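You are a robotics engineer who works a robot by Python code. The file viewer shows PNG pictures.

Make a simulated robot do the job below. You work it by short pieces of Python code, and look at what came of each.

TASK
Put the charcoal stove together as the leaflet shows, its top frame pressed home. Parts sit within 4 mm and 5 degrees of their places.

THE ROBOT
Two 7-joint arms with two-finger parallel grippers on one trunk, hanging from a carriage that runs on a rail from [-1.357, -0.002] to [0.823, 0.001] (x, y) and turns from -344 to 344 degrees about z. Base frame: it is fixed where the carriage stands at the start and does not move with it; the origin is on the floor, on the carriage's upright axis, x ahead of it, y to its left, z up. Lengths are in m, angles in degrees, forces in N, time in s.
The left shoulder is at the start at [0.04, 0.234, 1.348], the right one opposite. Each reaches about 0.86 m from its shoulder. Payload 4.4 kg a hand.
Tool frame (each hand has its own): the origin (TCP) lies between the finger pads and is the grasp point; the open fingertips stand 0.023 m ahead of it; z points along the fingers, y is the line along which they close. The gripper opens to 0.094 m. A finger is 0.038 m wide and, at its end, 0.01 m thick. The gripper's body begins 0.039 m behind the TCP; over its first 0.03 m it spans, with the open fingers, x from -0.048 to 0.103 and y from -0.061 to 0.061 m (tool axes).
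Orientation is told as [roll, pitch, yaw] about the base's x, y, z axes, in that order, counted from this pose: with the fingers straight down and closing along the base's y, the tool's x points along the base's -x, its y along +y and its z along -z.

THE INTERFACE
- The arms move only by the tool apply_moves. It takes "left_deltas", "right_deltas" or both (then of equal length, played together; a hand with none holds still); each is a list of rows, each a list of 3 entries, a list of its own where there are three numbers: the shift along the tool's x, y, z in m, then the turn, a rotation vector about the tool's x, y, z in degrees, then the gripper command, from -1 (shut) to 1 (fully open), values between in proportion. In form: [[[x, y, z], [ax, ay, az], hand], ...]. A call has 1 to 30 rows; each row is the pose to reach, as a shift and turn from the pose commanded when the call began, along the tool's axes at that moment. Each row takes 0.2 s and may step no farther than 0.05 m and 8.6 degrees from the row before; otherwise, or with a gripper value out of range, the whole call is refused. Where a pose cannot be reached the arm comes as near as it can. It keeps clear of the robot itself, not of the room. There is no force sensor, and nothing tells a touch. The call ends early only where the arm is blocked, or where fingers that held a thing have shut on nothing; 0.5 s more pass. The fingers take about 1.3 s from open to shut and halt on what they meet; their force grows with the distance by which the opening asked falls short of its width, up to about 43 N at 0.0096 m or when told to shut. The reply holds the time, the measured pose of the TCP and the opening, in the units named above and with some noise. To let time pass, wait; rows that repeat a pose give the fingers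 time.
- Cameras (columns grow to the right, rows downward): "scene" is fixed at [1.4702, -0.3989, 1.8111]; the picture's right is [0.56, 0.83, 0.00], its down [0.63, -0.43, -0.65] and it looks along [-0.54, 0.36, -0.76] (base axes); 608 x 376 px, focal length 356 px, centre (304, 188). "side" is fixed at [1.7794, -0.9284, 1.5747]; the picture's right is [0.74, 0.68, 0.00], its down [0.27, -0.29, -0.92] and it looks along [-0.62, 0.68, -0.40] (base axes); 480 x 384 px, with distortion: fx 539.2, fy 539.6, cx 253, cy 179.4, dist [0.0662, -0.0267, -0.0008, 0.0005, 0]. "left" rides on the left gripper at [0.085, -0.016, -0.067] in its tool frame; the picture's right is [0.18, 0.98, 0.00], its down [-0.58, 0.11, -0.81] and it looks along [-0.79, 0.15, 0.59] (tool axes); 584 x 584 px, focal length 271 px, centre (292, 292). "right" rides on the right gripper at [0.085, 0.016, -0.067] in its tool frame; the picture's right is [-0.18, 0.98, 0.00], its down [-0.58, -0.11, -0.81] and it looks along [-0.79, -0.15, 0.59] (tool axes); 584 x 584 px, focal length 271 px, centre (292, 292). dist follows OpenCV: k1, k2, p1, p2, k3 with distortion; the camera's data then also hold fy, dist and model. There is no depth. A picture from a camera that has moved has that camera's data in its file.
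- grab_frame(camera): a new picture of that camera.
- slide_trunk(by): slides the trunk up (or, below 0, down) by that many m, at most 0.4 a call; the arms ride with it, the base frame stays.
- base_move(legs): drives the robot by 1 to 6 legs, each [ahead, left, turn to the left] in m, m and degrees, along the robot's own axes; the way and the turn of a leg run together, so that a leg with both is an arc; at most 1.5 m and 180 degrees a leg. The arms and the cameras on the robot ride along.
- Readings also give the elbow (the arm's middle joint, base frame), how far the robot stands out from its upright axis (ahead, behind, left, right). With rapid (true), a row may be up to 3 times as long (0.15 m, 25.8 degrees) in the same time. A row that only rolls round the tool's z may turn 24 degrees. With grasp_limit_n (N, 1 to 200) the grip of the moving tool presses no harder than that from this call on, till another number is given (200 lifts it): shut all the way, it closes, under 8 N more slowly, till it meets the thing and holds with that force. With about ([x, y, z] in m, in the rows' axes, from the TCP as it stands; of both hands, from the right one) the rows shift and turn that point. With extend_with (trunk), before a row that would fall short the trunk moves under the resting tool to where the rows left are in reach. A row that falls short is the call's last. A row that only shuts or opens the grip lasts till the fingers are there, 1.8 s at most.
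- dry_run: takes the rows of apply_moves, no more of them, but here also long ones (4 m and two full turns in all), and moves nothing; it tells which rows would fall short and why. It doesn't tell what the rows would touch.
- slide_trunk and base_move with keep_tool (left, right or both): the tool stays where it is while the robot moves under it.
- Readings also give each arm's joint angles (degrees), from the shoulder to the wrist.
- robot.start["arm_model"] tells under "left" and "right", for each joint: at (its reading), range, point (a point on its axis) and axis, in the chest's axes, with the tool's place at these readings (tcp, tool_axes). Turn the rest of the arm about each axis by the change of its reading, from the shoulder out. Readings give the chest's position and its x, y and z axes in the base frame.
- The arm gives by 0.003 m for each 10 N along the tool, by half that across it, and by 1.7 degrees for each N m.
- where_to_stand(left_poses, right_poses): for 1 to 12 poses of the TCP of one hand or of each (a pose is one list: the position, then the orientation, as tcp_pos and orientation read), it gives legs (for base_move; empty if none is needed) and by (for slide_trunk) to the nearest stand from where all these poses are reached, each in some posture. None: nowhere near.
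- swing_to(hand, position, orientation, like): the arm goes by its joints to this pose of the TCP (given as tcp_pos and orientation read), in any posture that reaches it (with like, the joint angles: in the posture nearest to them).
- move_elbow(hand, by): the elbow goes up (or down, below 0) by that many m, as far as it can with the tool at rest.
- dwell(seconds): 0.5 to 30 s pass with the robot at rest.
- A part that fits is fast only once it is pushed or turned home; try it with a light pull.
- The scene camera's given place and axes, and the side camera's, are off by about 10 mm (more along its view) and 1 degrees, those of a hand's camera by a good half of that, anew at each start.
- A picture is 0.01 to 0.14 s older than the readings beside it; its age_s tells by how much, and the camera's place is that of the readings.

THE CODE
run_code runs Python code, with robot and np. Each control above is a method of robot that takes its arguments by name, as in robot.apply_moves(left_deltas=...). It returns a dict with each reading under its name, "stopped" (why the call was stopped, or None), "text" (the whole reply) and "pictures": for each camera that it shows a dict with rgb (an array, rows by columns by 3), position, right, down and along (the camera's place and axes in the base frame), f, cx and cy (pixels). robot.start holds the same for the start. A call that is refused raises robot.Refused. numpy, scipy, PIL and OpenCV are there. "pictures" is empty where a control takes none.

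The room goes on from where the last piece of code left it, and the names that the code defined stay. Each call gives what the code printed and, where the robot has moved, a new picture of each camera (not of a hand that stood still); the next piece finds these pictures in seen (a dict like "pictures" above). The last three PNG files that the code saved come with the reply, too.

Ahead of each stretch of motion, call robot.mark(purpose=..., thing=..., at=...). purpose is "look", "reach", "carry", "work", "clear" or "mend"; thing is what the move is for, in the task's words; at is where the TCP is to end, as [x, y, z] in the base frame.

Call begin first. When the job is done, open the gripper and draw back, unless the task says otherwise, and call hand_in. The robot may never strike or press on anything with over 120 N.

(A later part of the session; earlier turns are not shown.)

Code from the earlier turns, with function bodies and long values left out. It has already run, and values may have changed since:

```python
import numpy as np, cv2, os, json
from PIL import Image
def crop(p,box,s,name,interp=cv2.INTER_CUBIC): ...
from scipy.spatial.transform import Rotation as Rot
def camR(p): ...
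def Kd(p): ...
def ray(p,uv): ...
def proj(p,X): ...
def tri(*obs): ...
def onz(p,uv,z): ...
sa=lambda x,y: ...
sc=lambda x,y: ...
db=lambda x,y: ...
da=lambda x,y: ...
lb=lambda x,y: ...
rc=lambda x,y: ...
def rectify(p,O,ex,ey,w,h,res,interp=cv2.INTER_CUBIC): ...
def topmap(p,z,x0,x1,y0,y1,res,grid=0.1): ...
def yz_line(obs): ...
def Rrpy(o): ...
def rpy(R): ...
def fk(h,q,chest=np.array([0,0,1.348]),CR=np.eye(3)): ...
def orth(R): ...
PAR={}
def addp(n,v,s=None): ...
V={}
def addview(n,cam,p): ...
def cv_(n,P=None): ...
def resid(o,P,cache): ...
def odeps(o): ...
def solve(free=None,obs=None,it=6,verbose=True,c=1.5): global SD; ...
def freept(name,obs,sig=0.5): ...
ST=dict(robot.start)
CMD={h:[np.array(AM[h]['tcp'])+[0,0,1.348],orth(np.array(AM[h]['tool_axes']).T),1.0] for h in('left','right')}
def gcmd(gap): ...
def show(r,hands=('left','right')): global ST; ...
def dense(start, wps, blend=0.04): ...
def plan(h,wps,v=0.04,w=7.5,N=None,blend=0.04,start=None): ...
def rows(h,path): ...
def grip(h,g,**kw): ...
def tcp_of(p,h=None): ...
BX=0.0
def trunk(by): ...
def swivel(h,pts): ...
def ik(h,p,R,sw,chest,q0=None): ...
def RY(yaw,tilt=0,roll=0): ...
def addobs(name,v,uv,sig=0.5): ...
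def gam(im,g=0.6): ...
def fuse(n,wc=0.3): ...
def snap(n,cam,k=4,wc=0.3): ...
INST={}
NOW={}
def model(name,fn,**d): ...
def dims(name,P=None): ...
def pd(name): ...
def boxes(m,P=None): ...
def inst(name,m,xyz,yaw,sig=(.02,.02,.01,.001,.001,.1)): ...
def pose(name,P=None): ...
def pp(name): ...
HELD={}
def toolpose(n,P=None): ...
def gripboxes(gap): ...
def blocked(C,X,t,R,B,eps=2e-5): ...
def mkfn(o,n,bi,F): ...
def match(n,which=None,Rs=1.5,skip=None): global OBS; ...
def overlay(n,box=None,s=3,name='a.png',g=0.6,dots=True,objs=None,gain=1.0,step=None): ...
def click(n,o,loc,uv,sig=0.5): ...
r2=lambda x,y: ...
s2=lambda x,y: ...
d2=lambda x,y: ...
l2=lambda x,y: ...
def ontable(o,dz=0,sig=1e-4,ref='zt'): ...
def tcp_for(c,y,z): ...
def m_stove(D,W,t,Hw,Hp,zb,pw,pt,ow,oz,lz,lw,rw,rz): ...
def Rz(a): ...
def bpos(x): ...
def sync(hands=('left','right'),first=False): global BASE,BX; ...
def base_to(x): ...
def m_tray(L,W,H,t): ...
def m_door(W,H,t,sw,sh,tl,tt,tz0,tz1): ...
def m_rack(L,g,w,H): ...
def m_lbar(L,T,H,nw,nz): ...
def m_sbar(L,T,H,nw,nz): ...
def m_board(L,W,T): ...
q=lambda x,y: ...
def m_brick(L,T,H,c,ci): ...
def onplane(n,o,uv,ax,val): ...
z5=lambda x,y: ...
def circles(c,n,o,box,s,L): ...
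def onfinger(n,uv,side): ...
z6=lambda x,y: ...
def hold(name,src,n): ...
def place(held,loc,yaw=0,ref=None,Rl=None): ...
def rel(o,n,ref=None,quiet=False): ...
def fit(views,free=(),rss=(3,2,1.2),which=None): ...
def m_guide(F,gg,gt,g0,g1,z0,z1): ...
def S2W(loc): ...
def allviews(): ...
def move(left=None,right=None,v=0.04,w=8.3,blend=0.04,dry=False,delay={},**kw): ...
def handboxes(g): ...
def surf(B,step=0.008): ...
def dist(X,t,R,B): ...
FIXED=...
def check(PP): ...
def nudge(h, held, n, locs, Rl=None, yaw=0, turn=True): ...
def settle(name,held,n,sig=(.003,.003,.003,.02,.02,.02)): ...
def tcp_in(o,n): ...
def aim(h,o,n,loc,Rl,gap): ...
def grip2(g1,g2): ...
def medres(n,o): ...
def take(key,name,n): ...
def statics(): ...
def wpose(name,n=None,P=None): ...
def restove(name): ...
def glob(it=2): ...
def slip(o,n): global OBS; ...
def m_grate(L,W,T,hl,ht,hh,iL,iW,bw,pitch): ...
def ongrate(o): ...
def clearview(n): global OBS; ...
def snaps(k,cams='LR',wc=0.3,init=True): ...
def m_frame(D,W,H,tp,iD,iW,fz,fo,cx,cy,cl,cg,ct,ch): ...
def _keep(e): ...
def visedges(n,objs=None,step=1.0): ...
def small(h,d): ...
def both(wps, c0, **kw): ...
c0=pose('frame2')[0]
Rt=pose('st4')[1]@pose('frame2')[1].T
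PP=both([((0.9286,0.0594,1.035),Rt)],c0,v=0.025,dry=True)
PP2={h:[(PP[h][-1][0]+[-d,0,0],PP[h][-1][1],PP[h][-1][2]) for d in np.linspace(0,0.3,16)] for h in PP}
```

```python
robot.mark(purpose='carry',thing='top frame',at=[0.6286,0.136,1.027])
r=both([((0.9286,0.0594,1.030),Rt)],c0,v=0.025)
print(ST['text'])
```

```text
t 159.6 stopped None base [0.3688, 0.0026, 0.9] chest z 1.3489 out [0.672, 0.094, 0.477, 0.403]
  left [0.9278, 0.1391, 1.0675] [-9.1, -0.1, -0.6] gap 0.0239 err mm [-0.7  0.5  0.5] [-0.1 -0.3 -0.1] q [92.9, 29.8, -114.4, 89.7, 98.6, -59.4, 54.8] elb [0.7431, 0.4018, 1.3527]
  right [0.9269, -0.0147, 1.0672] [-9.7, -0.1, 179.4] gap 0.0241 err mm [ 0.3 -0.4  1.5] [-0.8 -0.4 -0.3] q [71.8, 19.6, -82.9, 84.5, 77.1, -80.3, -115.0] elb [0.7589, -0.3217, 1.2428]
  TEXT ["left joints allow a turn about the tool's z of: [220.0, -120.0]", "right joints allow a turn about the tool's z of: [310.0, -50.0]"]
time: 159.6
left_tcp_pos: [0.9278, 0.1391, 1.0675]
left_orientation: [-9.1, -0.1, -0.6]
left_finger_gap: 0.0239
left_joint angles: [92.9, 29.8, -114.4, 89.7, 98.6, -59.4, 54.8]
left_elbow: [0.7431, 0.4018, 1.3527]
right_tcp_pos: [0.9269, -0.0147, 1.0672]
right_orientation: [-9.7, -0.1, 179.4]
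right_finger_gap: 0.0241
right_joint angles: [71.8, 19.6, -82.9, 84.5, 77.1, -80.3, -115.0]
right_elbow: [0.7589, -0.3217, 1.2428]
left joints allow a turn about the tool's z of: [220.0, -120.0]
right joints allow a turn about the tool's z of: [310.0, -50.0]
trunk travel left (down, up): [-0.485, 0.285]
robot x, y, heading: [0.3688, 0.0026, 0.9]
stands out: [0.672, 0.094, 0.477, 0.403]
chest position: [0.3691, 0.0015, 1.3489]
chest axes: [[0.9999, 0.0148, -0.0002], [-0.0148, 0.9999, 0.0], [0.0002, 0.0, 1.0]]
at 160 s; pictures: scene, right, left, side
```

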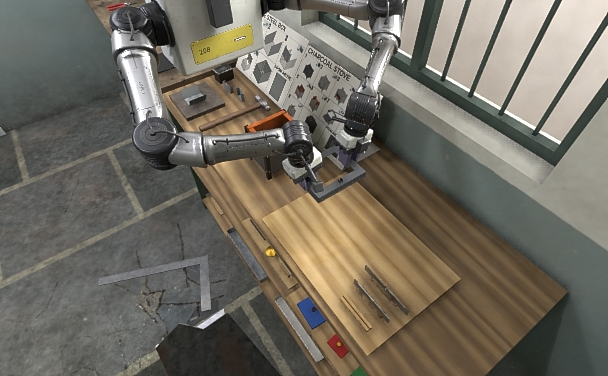

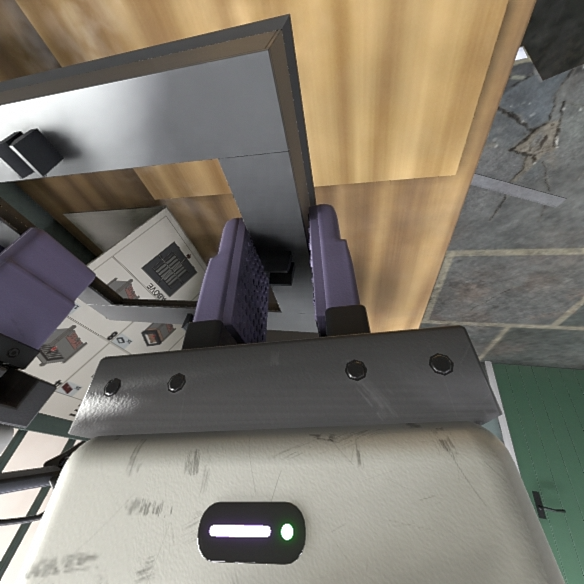

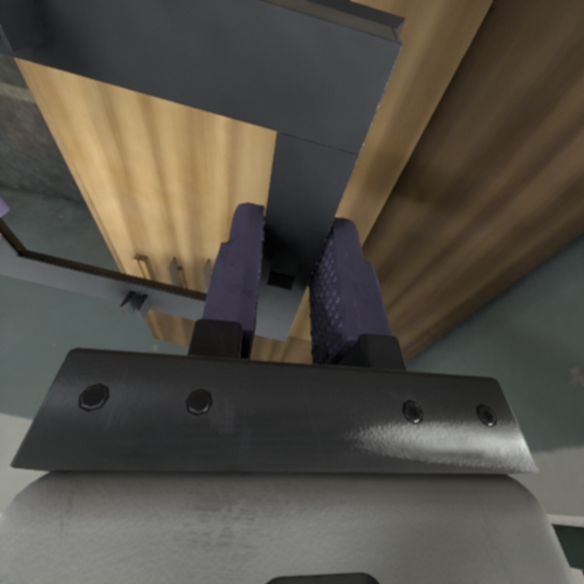

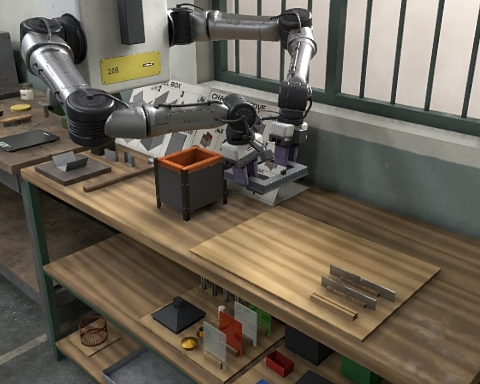

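```python
vs=snaps(67,'LR')
settle('frame3','frameH','R67')
fit(vs,free=['frame3'],rss=(8,5,3,1.2),which=['frame3'])
pp('frame3');tcp_in('frame3','L67');tcp_in('frame3','R67')
t,R=pose('frame3')
low=min((t+R@np.array([sx*.073,sy*.088,0]))[2] for sx in(-1,1) for sy in(-1,1));print('lowest',low)
assert low>1.022
take('frame','frameH','R67')
base_to(BX-(t[0]-0.6286))
vs=snaps(68,'LRSD')
settle('frame4','frameH','R68')
fit(vs,free=['frame4'],rss=(8,5,3,1.2))
pp('frame4');rel('frame4','R68');tcp_in('frame4','L68');tcp_in('frame4','R68')
overlay('L68',(0,0,584,400),2,'a.png',gain=1.5);overlay('R68',(0,0,584,400),2,'b.png');
```

```text
L67 cam-tcp - cmd mm [-2.   1.  -0.1] [-0.03 -0.22 -0.05]
R67 cam-tcp - cmd mm [-2.7 -0.4  0.8] [-0.69 -0.43 -0.31]
{'L67': (1, 0.0), 'R67': (1, 0.0)} [array([ 0.8,  0.1, -0.6, -0.6,  0.5, -0.7]), array([ 0.1, -0.3, -1.2,  0.4, -0.3,  0.3])]
frame3 [0.9289 0.0612 1.0312] [-0.33 -0.21 -0.7 ] sd  
tcp in frame3 [-1.94 77.09 36.86] [-8.79  0.11  0.04]
tcp in frame3 [ -0.49 -77.59  35.08] [-10.1   -0.3  179.95]
lowest 1.0304709251202298
base [0.0689 0.8612]
t 161.9 stopped None base [0.0664, 0.003, 1.0] chest z 1.3494 out [0.672, 0.094, 0.477, 0.402]
  left [0.6304, 0.138, 1.0668] [-9.2, -0.1, -0.6] gap 0.0239 err mm [ 1.7  0.6 -0.2] [-0.2 -0.3 -0. ] q [92.8, 29.8, -114.5, 89.6, 98.6, -59.4, 54.6] elb [0.4427, 0.4032, 1.3514]
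  right [0.6272, -0.0157, 1.0654] [-9.7, -0.1, 179.4] gap 0.0241 err mm [ 0.7 -0.1 -0.3] [-0.8 -0.4 -0.2] q [71.8, 19.6, -82.9, 84.5, 77.1, -80.3, -114.9] elb [0.4607, -0.3232, 1.2402]
L68 cam-tcp - cmd mm [-0.5  0.6 -0.7] [-0.19 -0.1   0.03]
R68 cam-tcp - cmd mm [-1.5  0.5  1.5] [-0.69 -0.42 -0.3 ]
{'L68': (146, 0.25), 'R68': (198, 0.28), 'S68': (81, 0.1), 'D68': (100, 0.18)} [array([ 0.9,  0.6, -0.8, -0.3,  1.6, -0.4]), array([-0.3, -0.3,  0.2,  0.1, -0.1, -0.5])]
frame4 [ 0.6272 -0.0086  1.0184] [-0.32 -0.18 -0.73] sd  
frame4 in st4 [ -1.32 -67.76 168.5 ] [-0.27 -0.19 -0.57]
tcp in frame4 [  0.31 146.2   50.03] [-8.85  0.19  0.09]
tcp in frame4 [-0.25 -8.14 47.09] [-10.12  -0.29 179.96]
at 162 s; pictures: scene, right, left, side, a.png, b.png
```

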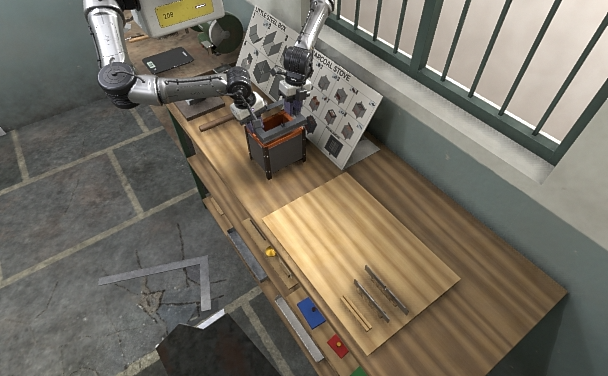

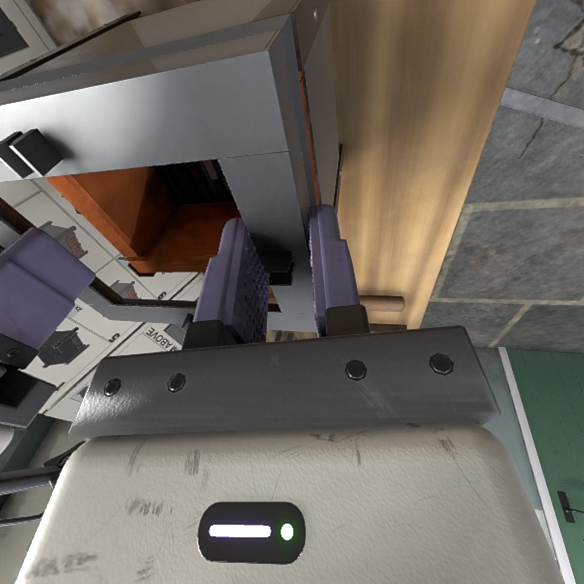

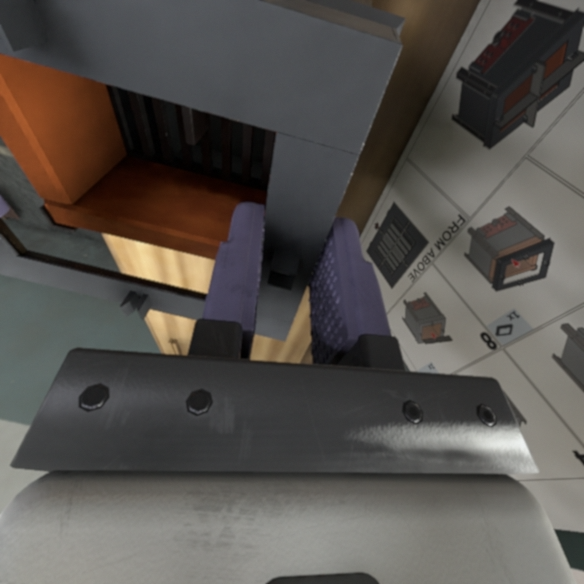

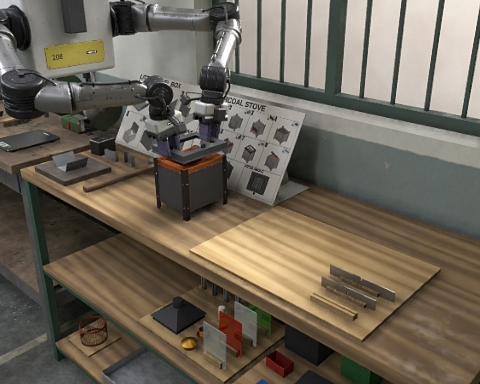

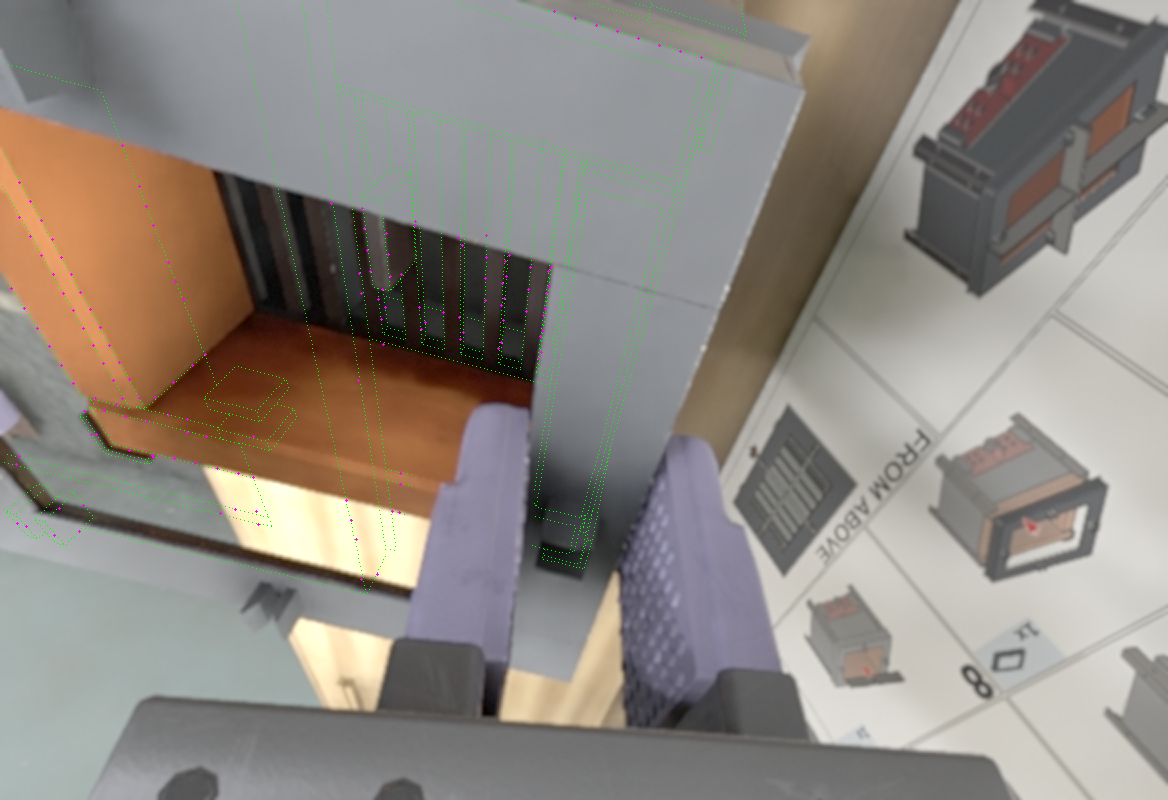

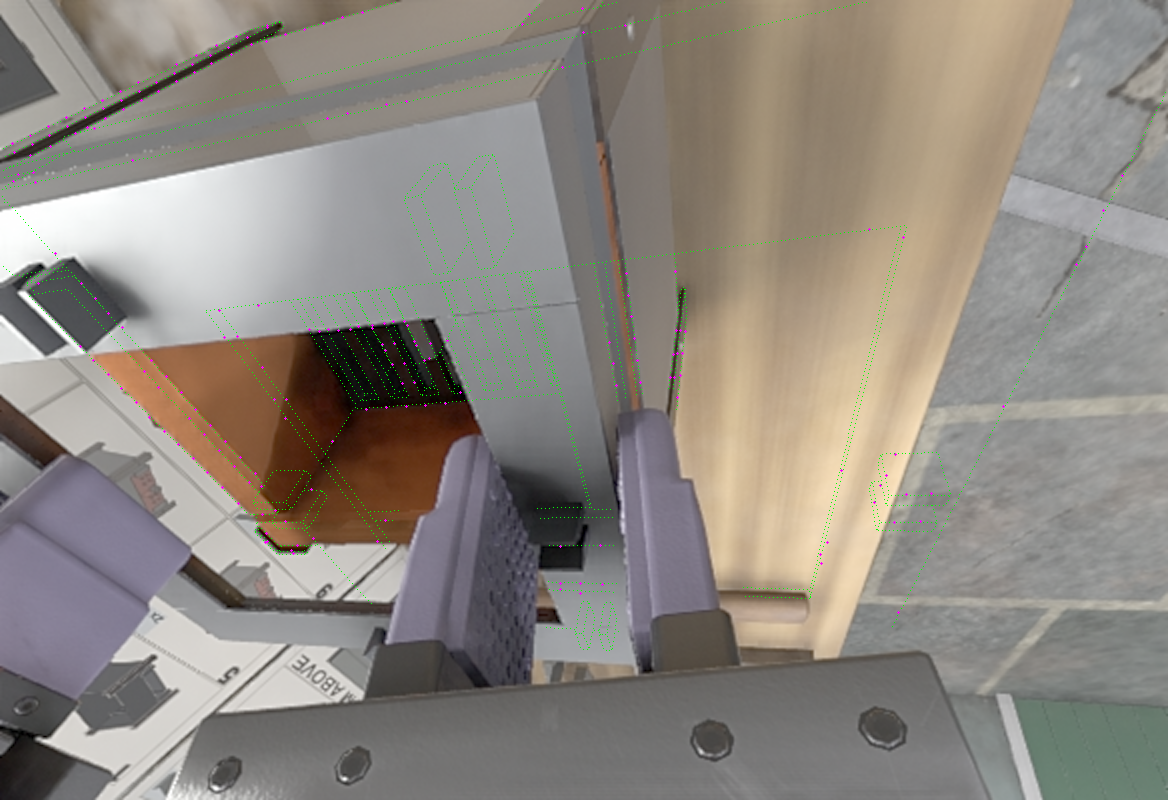

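```python
for n in vs: clearview(n)
for n in vs:
    if 'v_'+n in PAR: PAR['v_'+n][:]=0
hold('frameH','frame2','R66');NOW['frame']='frameH'
settle('frame4','frameH','R68')
fit(vs,free=['frame4'],rss=(6,4,3,2,1.2))
pp('frame4');rel('frame4','R68');tcp_in('frame4','L68');tcp_in('frame4','R68')
overlay('L68',(0,0,584,400),2,'a.png',gain=1.5);overlay('R68',(0,0,584,400),2,'b.png');
a=overlay('S68',(225,85,335,195),6,None);b=overlay('D68',(135,115,245,225),6,None);Image.fromarray(np.hstack([a,b])).save('c.png')
```

```text
{'L68': (244, 0.24), 'R68': (369, 0.2), 'S68': (92, 0.1), 'D68': (117, 0.18)} [array([ 1. ,  0.3, -0.9, -1.1,  2.1, -1.9]), array([-0.5, -0. ,  0.2,  1. ,  0.6,  0.2])]
frame4 [0.6281 0.0606 1.0303] [-0.32 -0.18 -0.73] sd  
frame4 in st4 [ -0.54   1.44 180.49] [-0.27 -0.19 -0.57]
tcp in frame4 [ 0.01 77.13 37.58] [-8.89  0.14  0.17]
tcp in frame4 [ -0.52 -77.08  34.94] [-10.06  -0.25 179.96]
at 162 s; pictures: a.png, b.png, c.png
```

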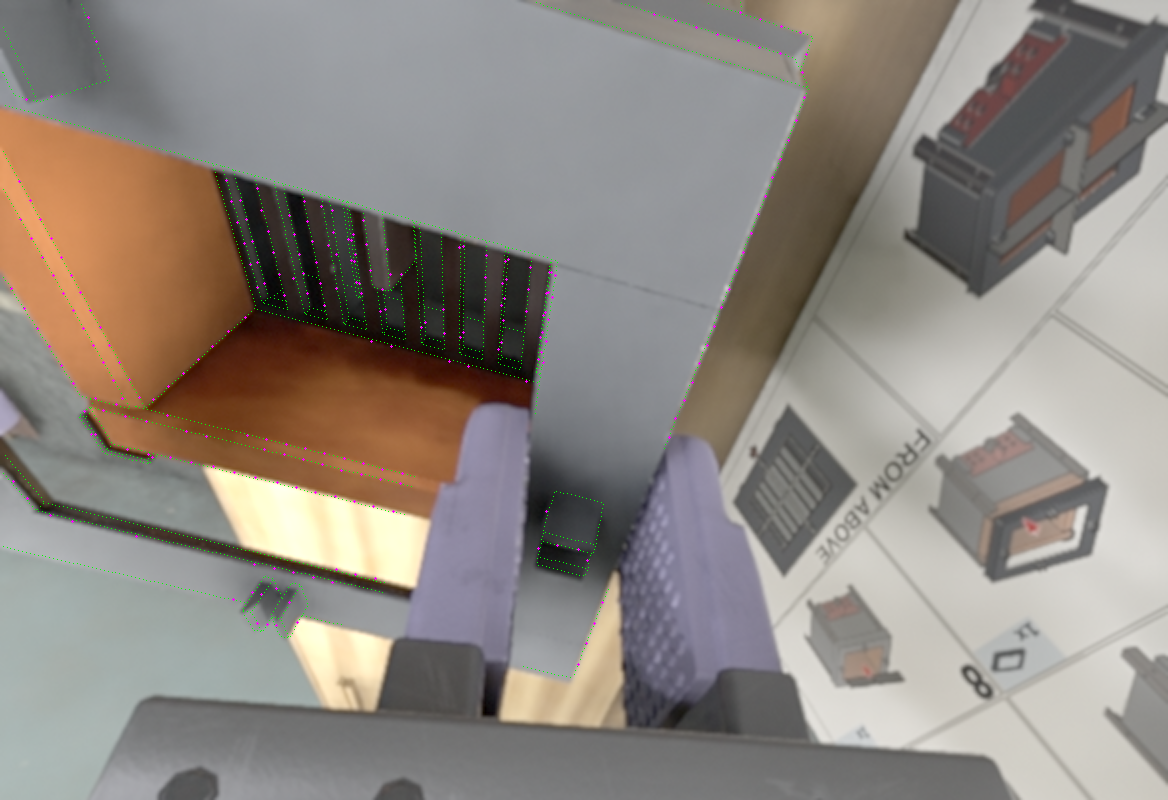

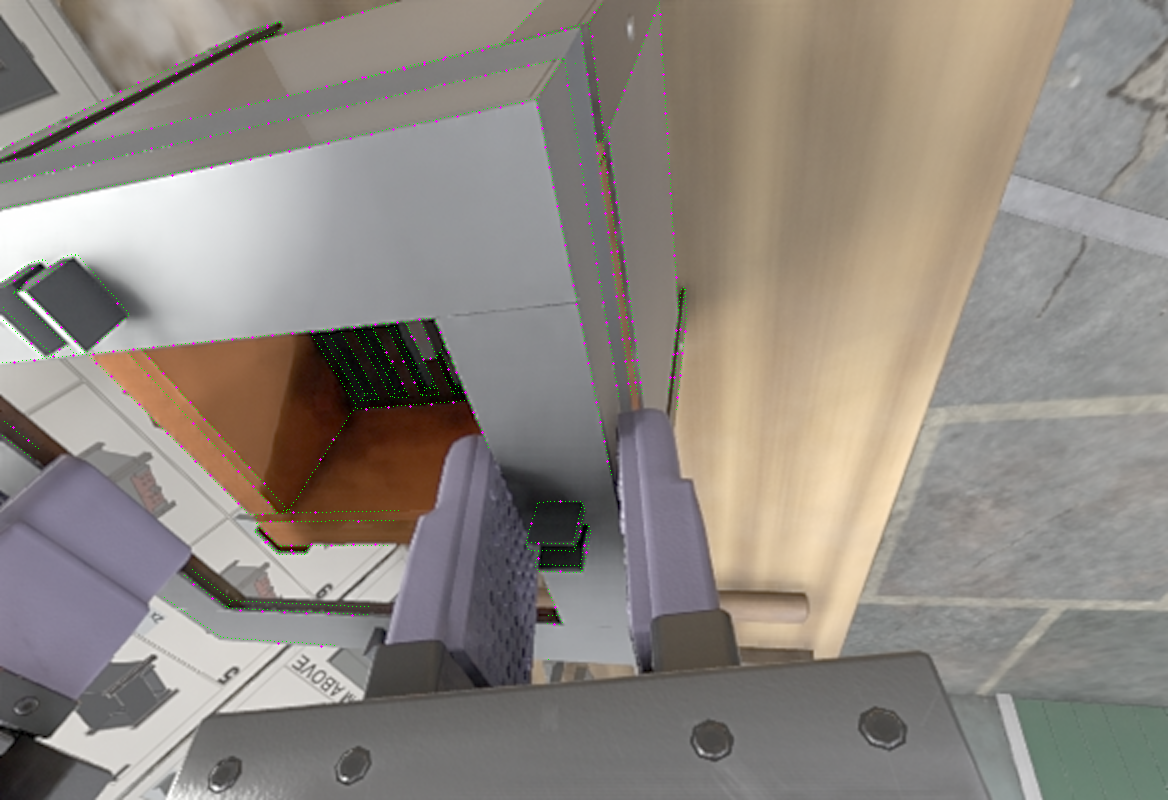

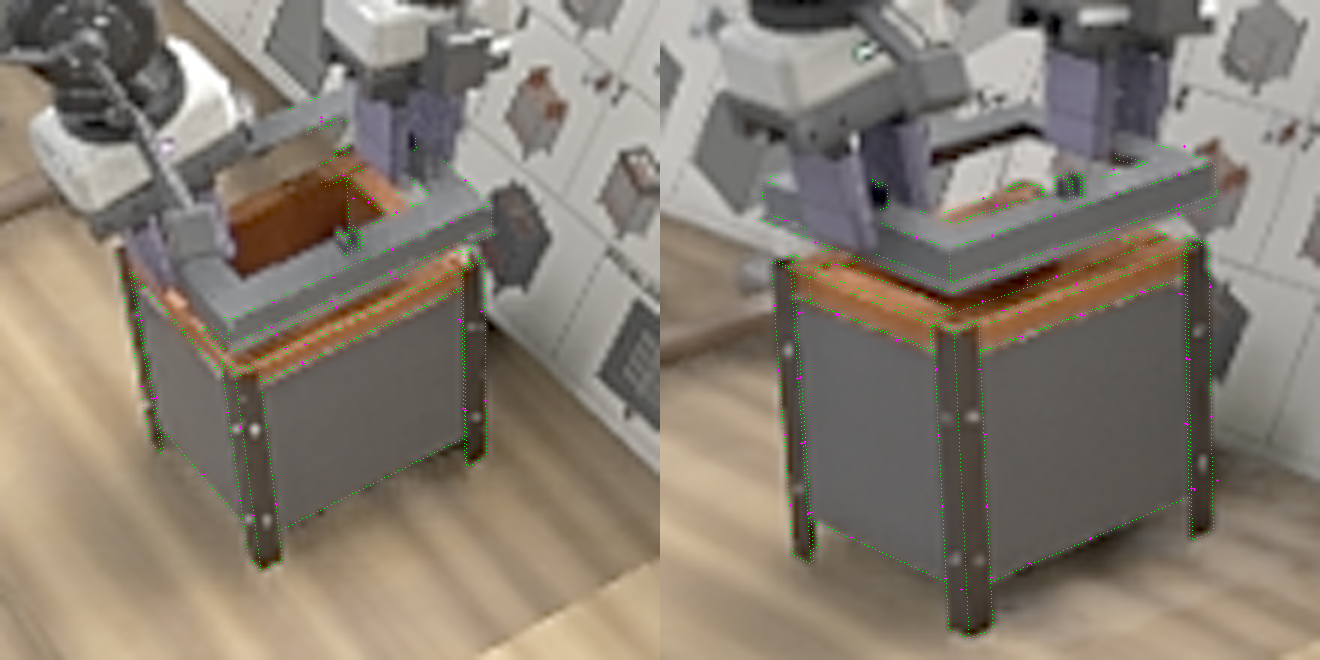

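```python
def fmove(locs,turn=True,**kw):
    o=NOW['frame'];c,R=pose(o);Rt=pose(NOW['stove'])[1]@R.T if turn else np.eye(3)
    return both([(S2W(np.array(l[:3])/1000),Rt) for l in locs],c,**kw)
def fmeas(k,prev,wc=0.3,free=(),rss=(6,4,3,2,1.2)):
    hold('frameH',NOW['frame'],'R%s'%prev);NOW['frame']='frameH'
    vs=snaps(k,'LRSD',wc);nm='frame%s'%k
    settle(nm,'frameH','R%s'%k)
    for n in vs: V[n]['objs']=[nm if o=='frameH' else o for o in V[n]['objs']]
    fit(vs,free=[nm]+list(free),rss=rss)
    rel(nm,'R%s'%k);tcp_in(nm,'L%s'%k);tcp_in(nm,'R%s'%k)
    overlay('L%s'%k,(0,0,584,400),2,'a.png',gain=1.5);overlay('R%s'%k,(0,0,584,400),2,'b.png');
    a=overlay('S%s'%k,(225,85,335,195),6,None);b=overlay('D%s'%k,(135,115,245,225),6,None);Image.fromarray(np.hstack([a,b])).save('c.png')
    return vs
print(V['R68']['objs'])
for n in vs: clearview(n);V[n]['objs']=['frame4' if o=='frameH' else o for o in V[n]['objs']]
fit(vs,free=['frame4'],rss=(4,3,2,1.2,1.2))
rel('frame4','R68');tcp_in('frame4','L68');tcp_in('frame4','R68')
l,Rl=rel('frame4','R68',quiet=True);assert np.abs(l[:2]).max()<0.003 and abs(l[2]-0.1805)<0.002
fmove([(0,0,162.5)],v=0.012)
vs=fmeas(69,68)
```

```text
['st4', 'drack0', 'lbar0', 'sbar0', 'lrack0', 'srack0', 'grate1', 'frameH', 'b1s', 'b2s', 'b3s', 'b4s']
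{'L68': (282, 0.21), 'R68': (386, 0.22), 'S68': (94, 0.1), 'D68': (116, 0.14)} [array([ 1.5,  0.1, -0.6, -1.9, -0.3, -2.4]), array([-0.4, -0.2,  0.1, -0. ,  0.1, -0.1])]
frame4 in st4 [ -0.59   2.04 180.72] [ 0.13  0.09 -0.58]
tcp in frame4 [-0.02 76.97 36.58] [-9.38 -0.22  0.09]
tcp in frame4 [ -0.5  -77.59  35.28] [ -9.71  -0.01 179.96]
t 163.0 stopped None base [0.0659, 0.003, 1.0] chest z 1.3494 out [0.674, 0.094, 0.474, 0.399]
  left [0.6293, 0.1361, 1.0498] [-9.0, 0.2, 0.0] gap 0.0239 err mm [0.8 0.7 1.2] [0.2 0.1 0. ] q [90.9, 29.2, -114.7, 88.4, 97.4, -58.3, 55.2] elb [0.4447, 0.3984, 1.3417]
  right [0.6282, -0.0166, 1.0457] [-9.5, -0.3, 180.0] gap 0.0241 err mm [ 0.4  1.  -2. ] [-0.9 -0.2 -0.2] q [70.5, 19.1, -83.6, 82.7, 76.2, -79.1, -116.6] elb [0.4604, -0.3232, 1.2307]
  TEXT ["left joints allow a turn about the tool's z of: [220.0, -130.0]", "right joints allow a turn about the tool's z of: [320.0, -50.0]"]
L69 cam-tcp - cmd mm [0.  2.6 0.5] [0.03 0.11 0.04]
R69 cam-tcp - cmd mm [-0.2  0.3  0.7] [-0.95 -0.2  -0.19]
{'L69': (319, 0.3), 'R69': (383, 0.23), 'S69': (80, 0.15), 'D69': (113, 0.11)} [array([ 1.2,  0.1, -0. , -1.3, -0.1, -1.5]), array([-0.3,  0.3, -0.5, -0.8, -0.6, -1.1])]
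frame69 in st4 [  0.02   0.4  162.61] [0.33 0.19 0.02]
tcp in frame69 [ 0.05 77.   36.4 ] [-9.43 -0.1   0.09]
tcp in frame69 [ -0.45 -77.36  35.47] [  -9.26   -0.09 -179.99]
at 163 s; pictures: scene, right, left, side, a.png, b.png, c.png
```

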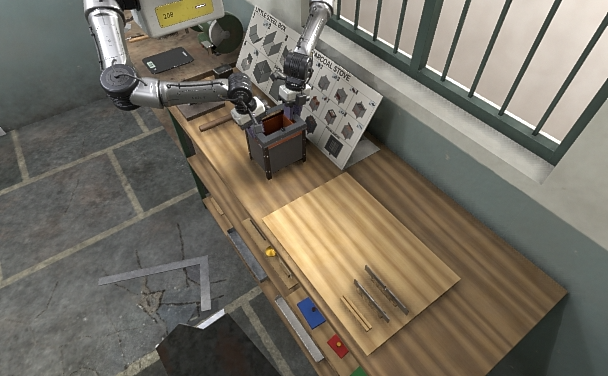

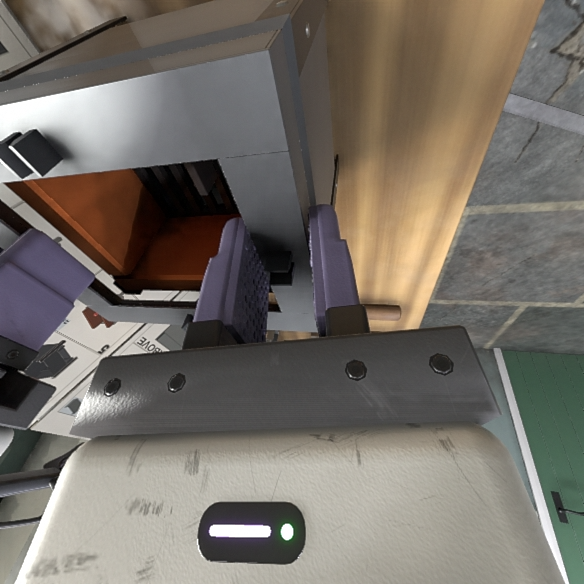

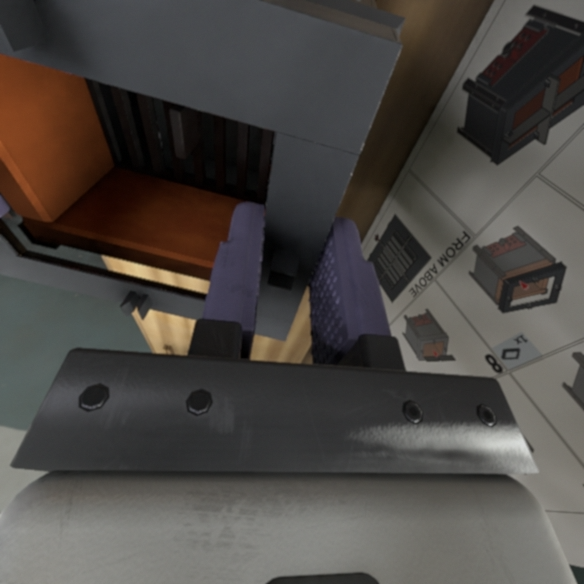

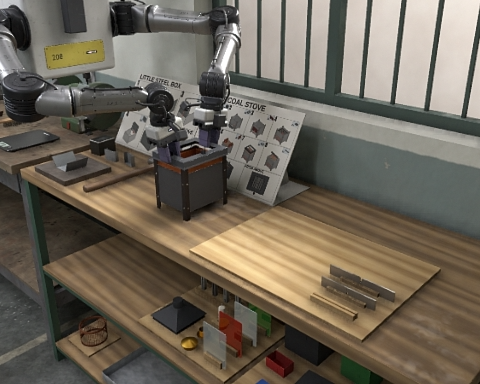

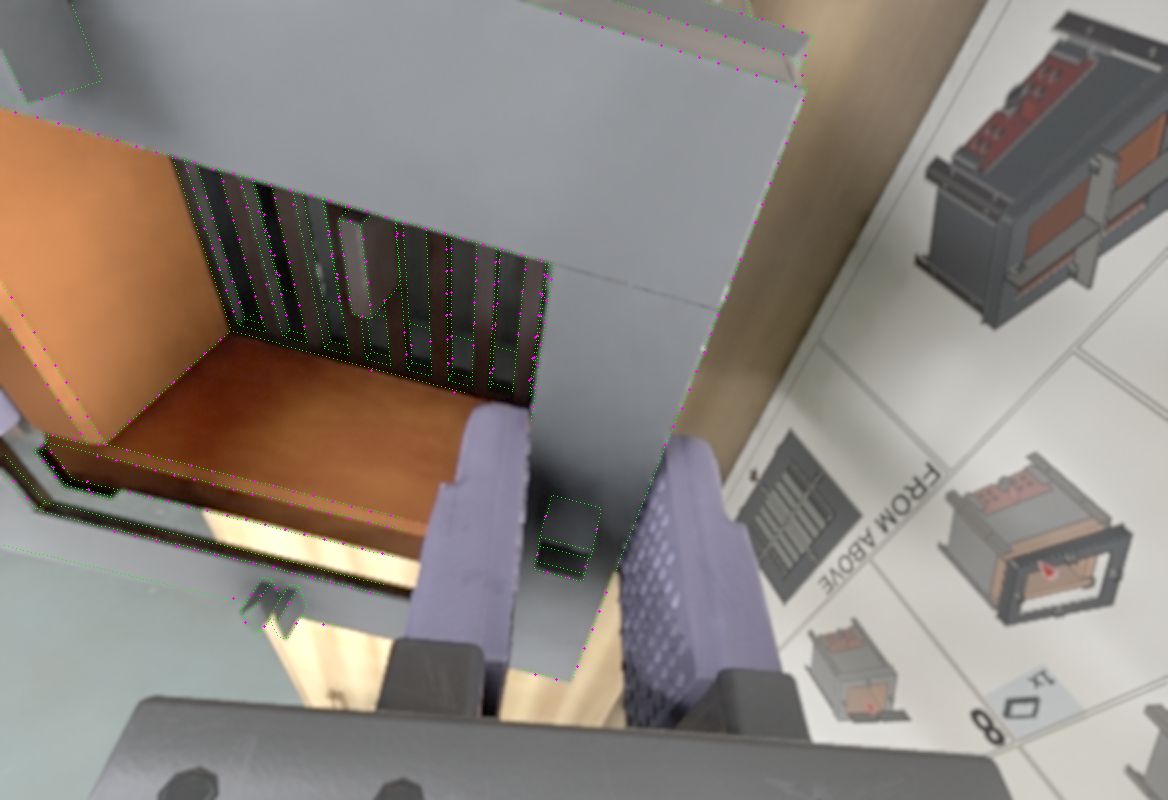

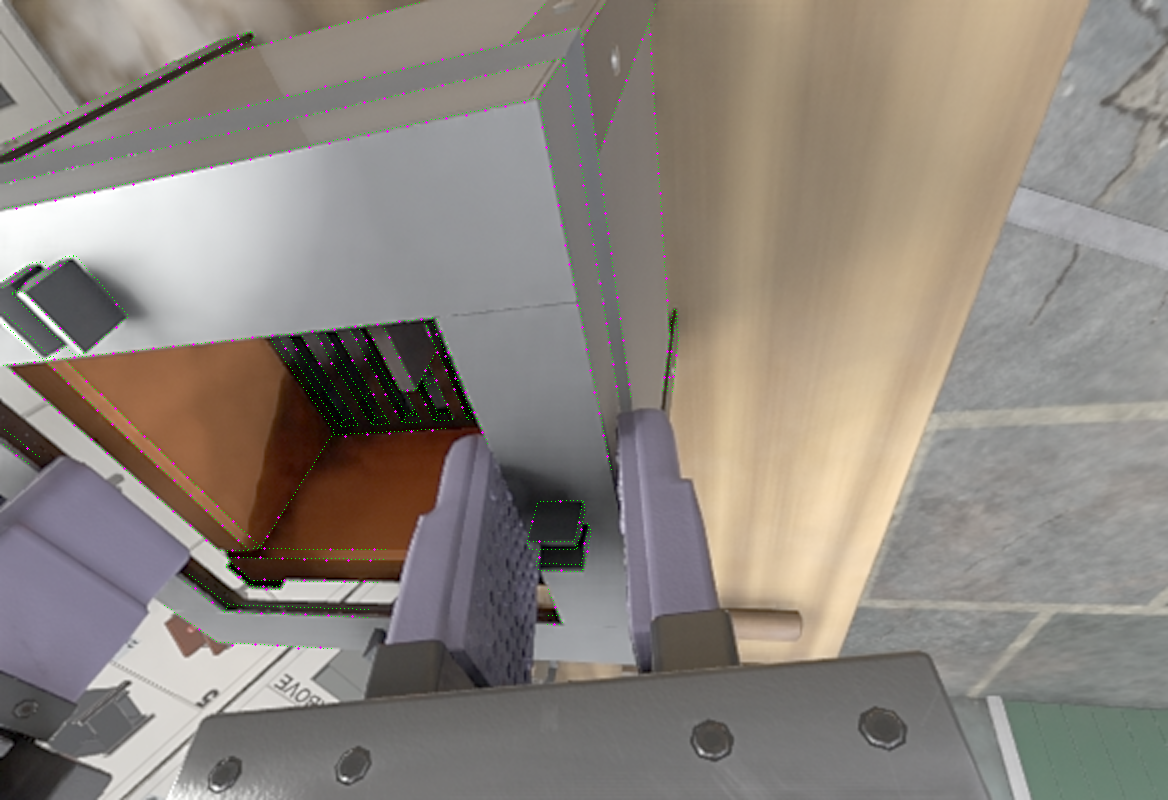

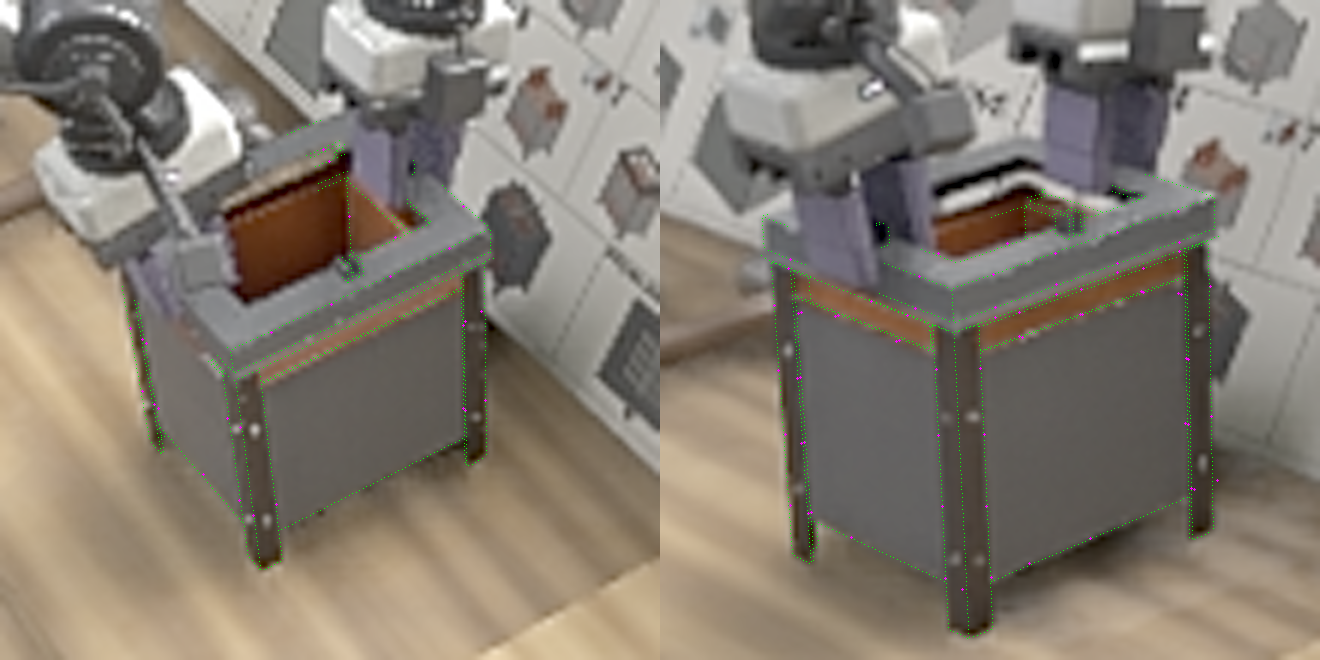

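```python
fmove([(0,0,159),(0,0,141)],v=0.004,turn=False)
CZ=141.0
vs=fmeas(70,69,wc=0)
```

```text
t 164.9 stopped None base [0.0659, 0.003, 1.0] chest z 1.3494 out [0.674, 0.094, 0.47, 0.397]
  left [0.6283, 0.1364, 1.0269] [-9.0, 0.2, 0.0] gap 0.0239 err mm [-0.1  1.4 -0.1] [0.2 0.1 0. ] q [88.7, 28.4, -115.0, 86.8, 96.1, -56.9, 54.9] elb [0.4485, 0.3962, 1.3288]
  right [0.6288, -0.0172, 1.0249] [-9.4, -0.2, -180.0] gap 0.0241 err mm [ 1.   0.8 -1.2] [-1.  -0.3 -0.2] q [68.8, 18.7, -84.2, 81.2, 75.0, -77.4, -117.7] elb [0.4557, -0.3195, 1.2225]
  TEXT ["left joints allow a turn about the tool's z of: [220.0, -130.0]", "right joints allow a turn about the tool's z of: [330.0, -50.0]"]
L70 cam-tcp - cmd mm [-0.6  1.4 -0.4] [0.04 0.09 0.02]
R70 cam-tcp - cmd mm [-0.3  1.2  0.1] [-0.87 -0.32 -0.27]
{'L70': (323, 0.26), 'R70': (355, 0.25), 'S70': (86, 0.12), 'D70': (96, 0.1)} [array([ 0.7,  0.7,  0.1, -0.8,  0.7, -1.6]), array([-0.3,  0.3, -0.3, -1.8, -0. ,  0. ])]
frame70 in st4 [  0.23  -0.39 141.51] [0.14 0.04 0.08]
tcp in frame70 [ 0.17 76.91 36.02] [-9.2   0.07  0.04]
tcp in frame70 [ -0.56 -77.22  34.91] [ -9.41  -0.23 179.94]
at 165 s; pictures: scene, right, left, side, a.png, b.png, c.png
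```

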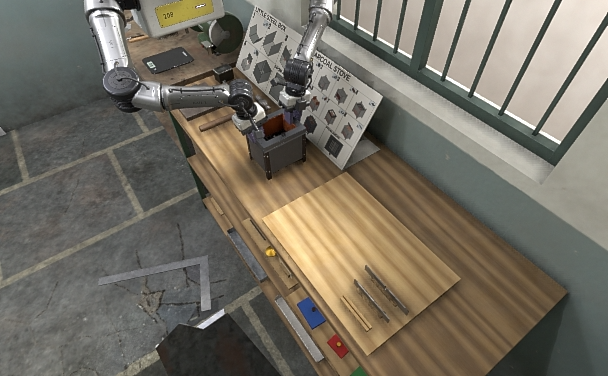

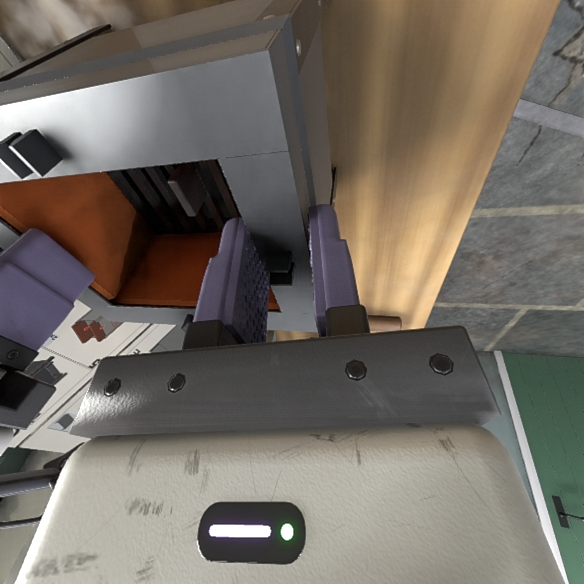

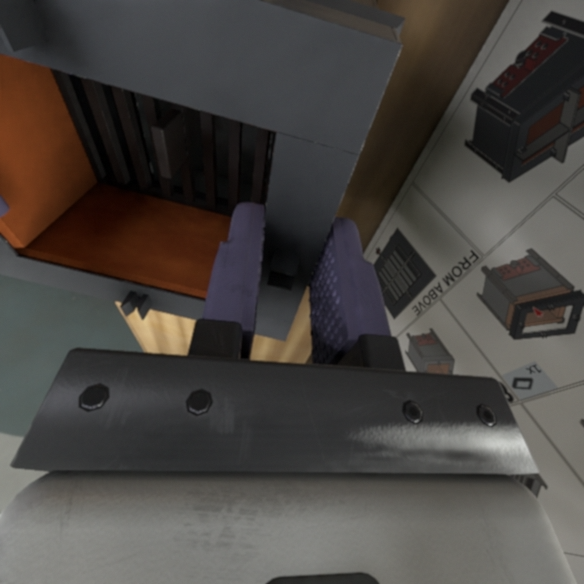

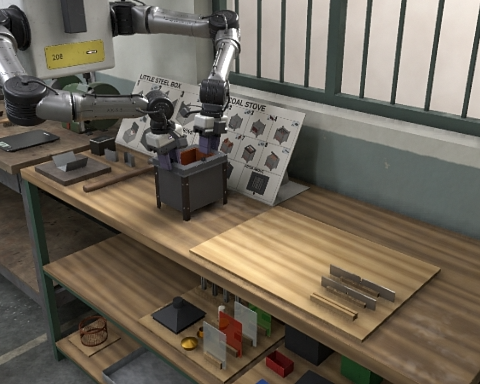

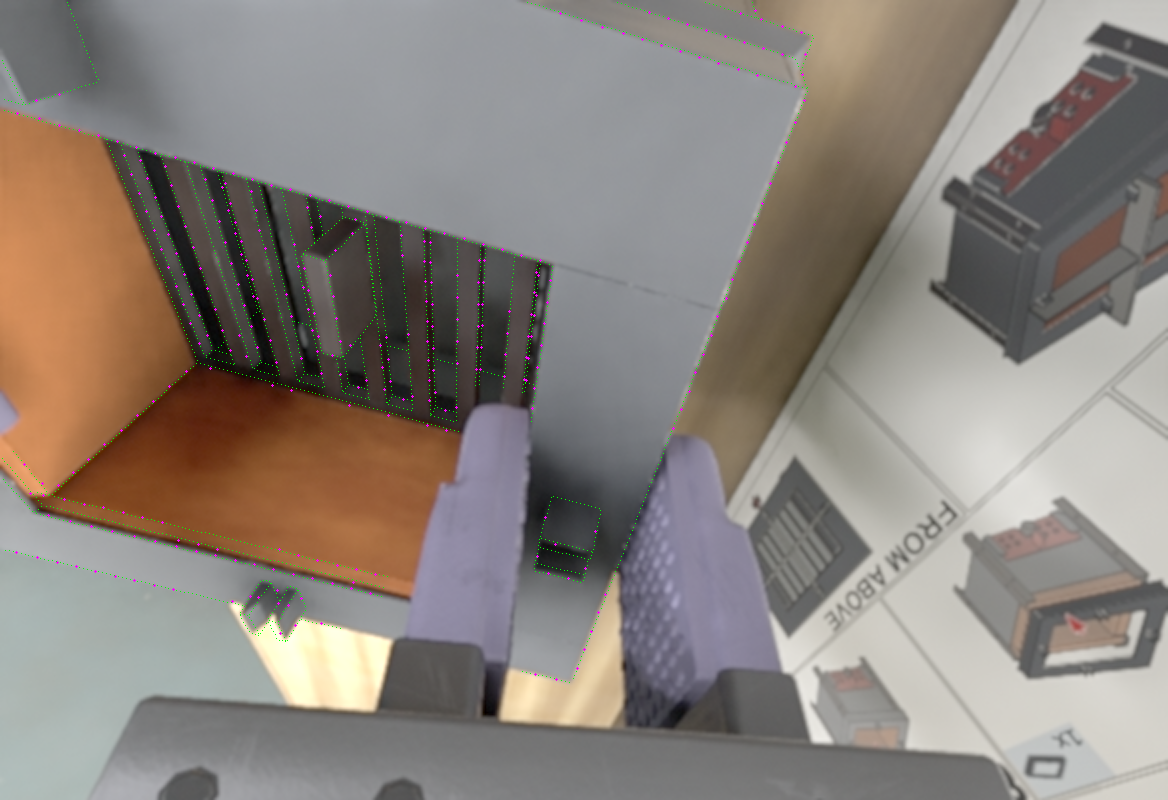

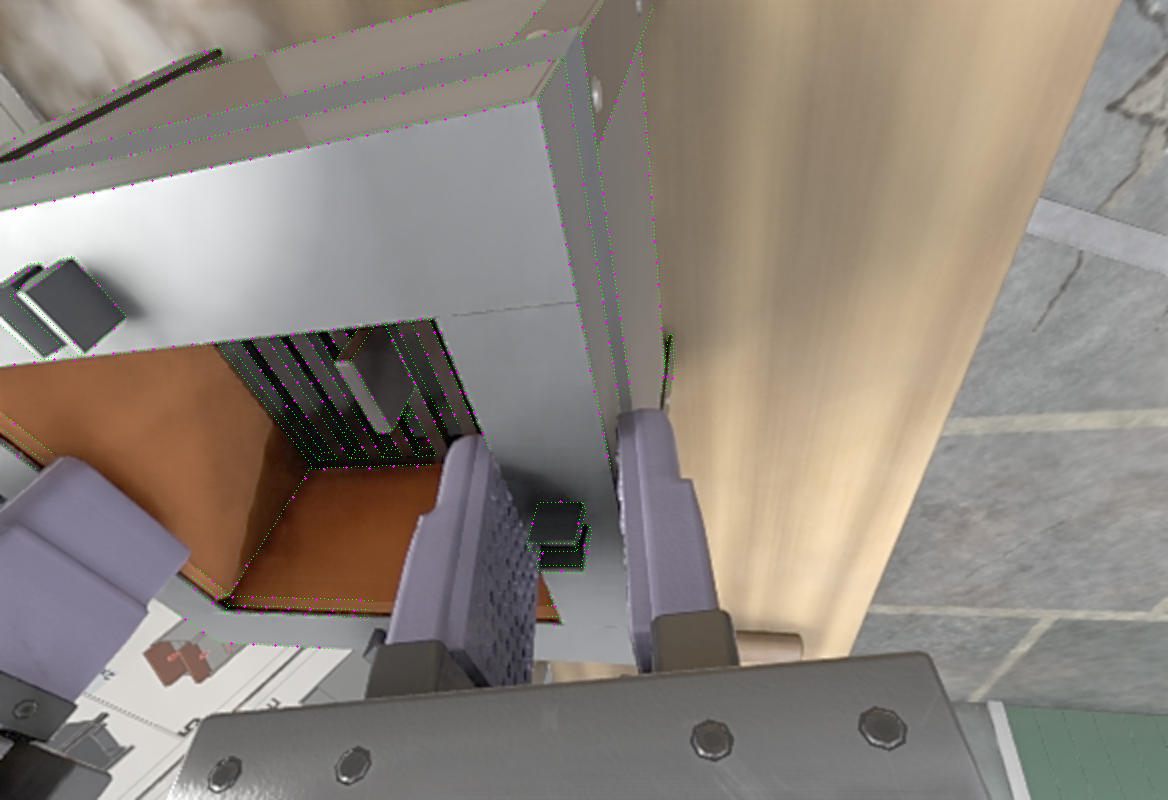

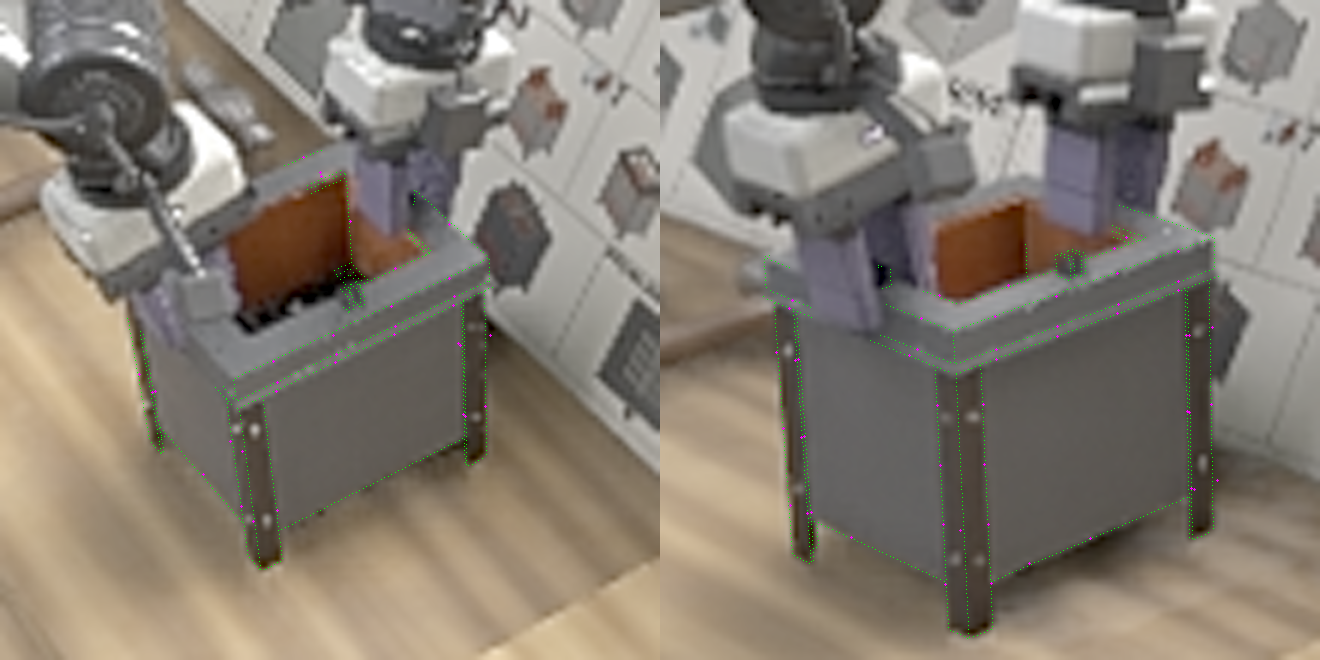

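```python
robot.mark(purpose='work',thing='top frame',at=[float(x) for x in CMD['left'][0]-[0,0,0.002]])
def fdz(z,v=0.002):
    global CZ
    c=pose(NOW['frame'])[0];d=(z-CZ)/1000;CZ=z
    return both([(c+[0,0,d],np.eye(3))],c,v=v)
fdz(133.0)
vs=fmeas(71,70,wc=0)
```

```text
t 166.6 stopped None base [0.0659, 0.003, 1.0] chest z 1.3496 out [0.674, 0.094, 0.47, 0.396]
  left [0.6299, 0.1367, 1.0251] [-9.1, 0.2, -0.1] gap 0.0239 err mm [1.5 1.7 6.1] [ 0.1  0.1 -0.1] q [88.3, 28.5, -114.8, 86.8, 96.0, -56.9, 54.8] elb [0.4471, 0.3935, 1.3264]
  right [0.6278, -0.017, 1.0248] [-9.3, -0.3, 180.0] gap 0.024 err mm [-0.   1.   6.7] [-1.1 -0.2 -0.2] q [68.7, 18.7, -84.3, 81.2, 74.8, -77.5, -117.5] elb [0.4557, -0.3195, 1.2225]
  TEXT ["left joints allow a turn about the tool's z of: [220.0, -130.0]", "right joints allow a turn about the tool's z of: [330.0, -50.0]"]
L71 cam-tcp - cmd mm [-0.2  2.1  6.1] [-0.06  0.15 -0.05]
R71 cam-tcp - cmd mm [-0.8  0.4  8.2] [-1.11 -0.16 -0.2 ]
{'L71': (283, 0.22), 'R71': (334, 0.26), 'S71': (86, 0.1), 'D71': (94, 0.1)} [array([ 0.9,  0.6, -0.7, -0.2,  0.6, -1.2]), array([-0.9, -0.3, -0.2, -0.7, -0.4,  0.1])]
frame71 in st4 [ -0.07   0.07 140.27] [0.01 0.06 0.1 ]
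tcp in frame71 [ 0.49 76.85 35.93] [-9.16  0.15 -0.08]
tcp in frame71 [ -0.59 -77.25  35.09] [ -9.35  -0.27 179.9 ]
at 167 s; pictures: scene, side, a.png, b.png, c.png
```

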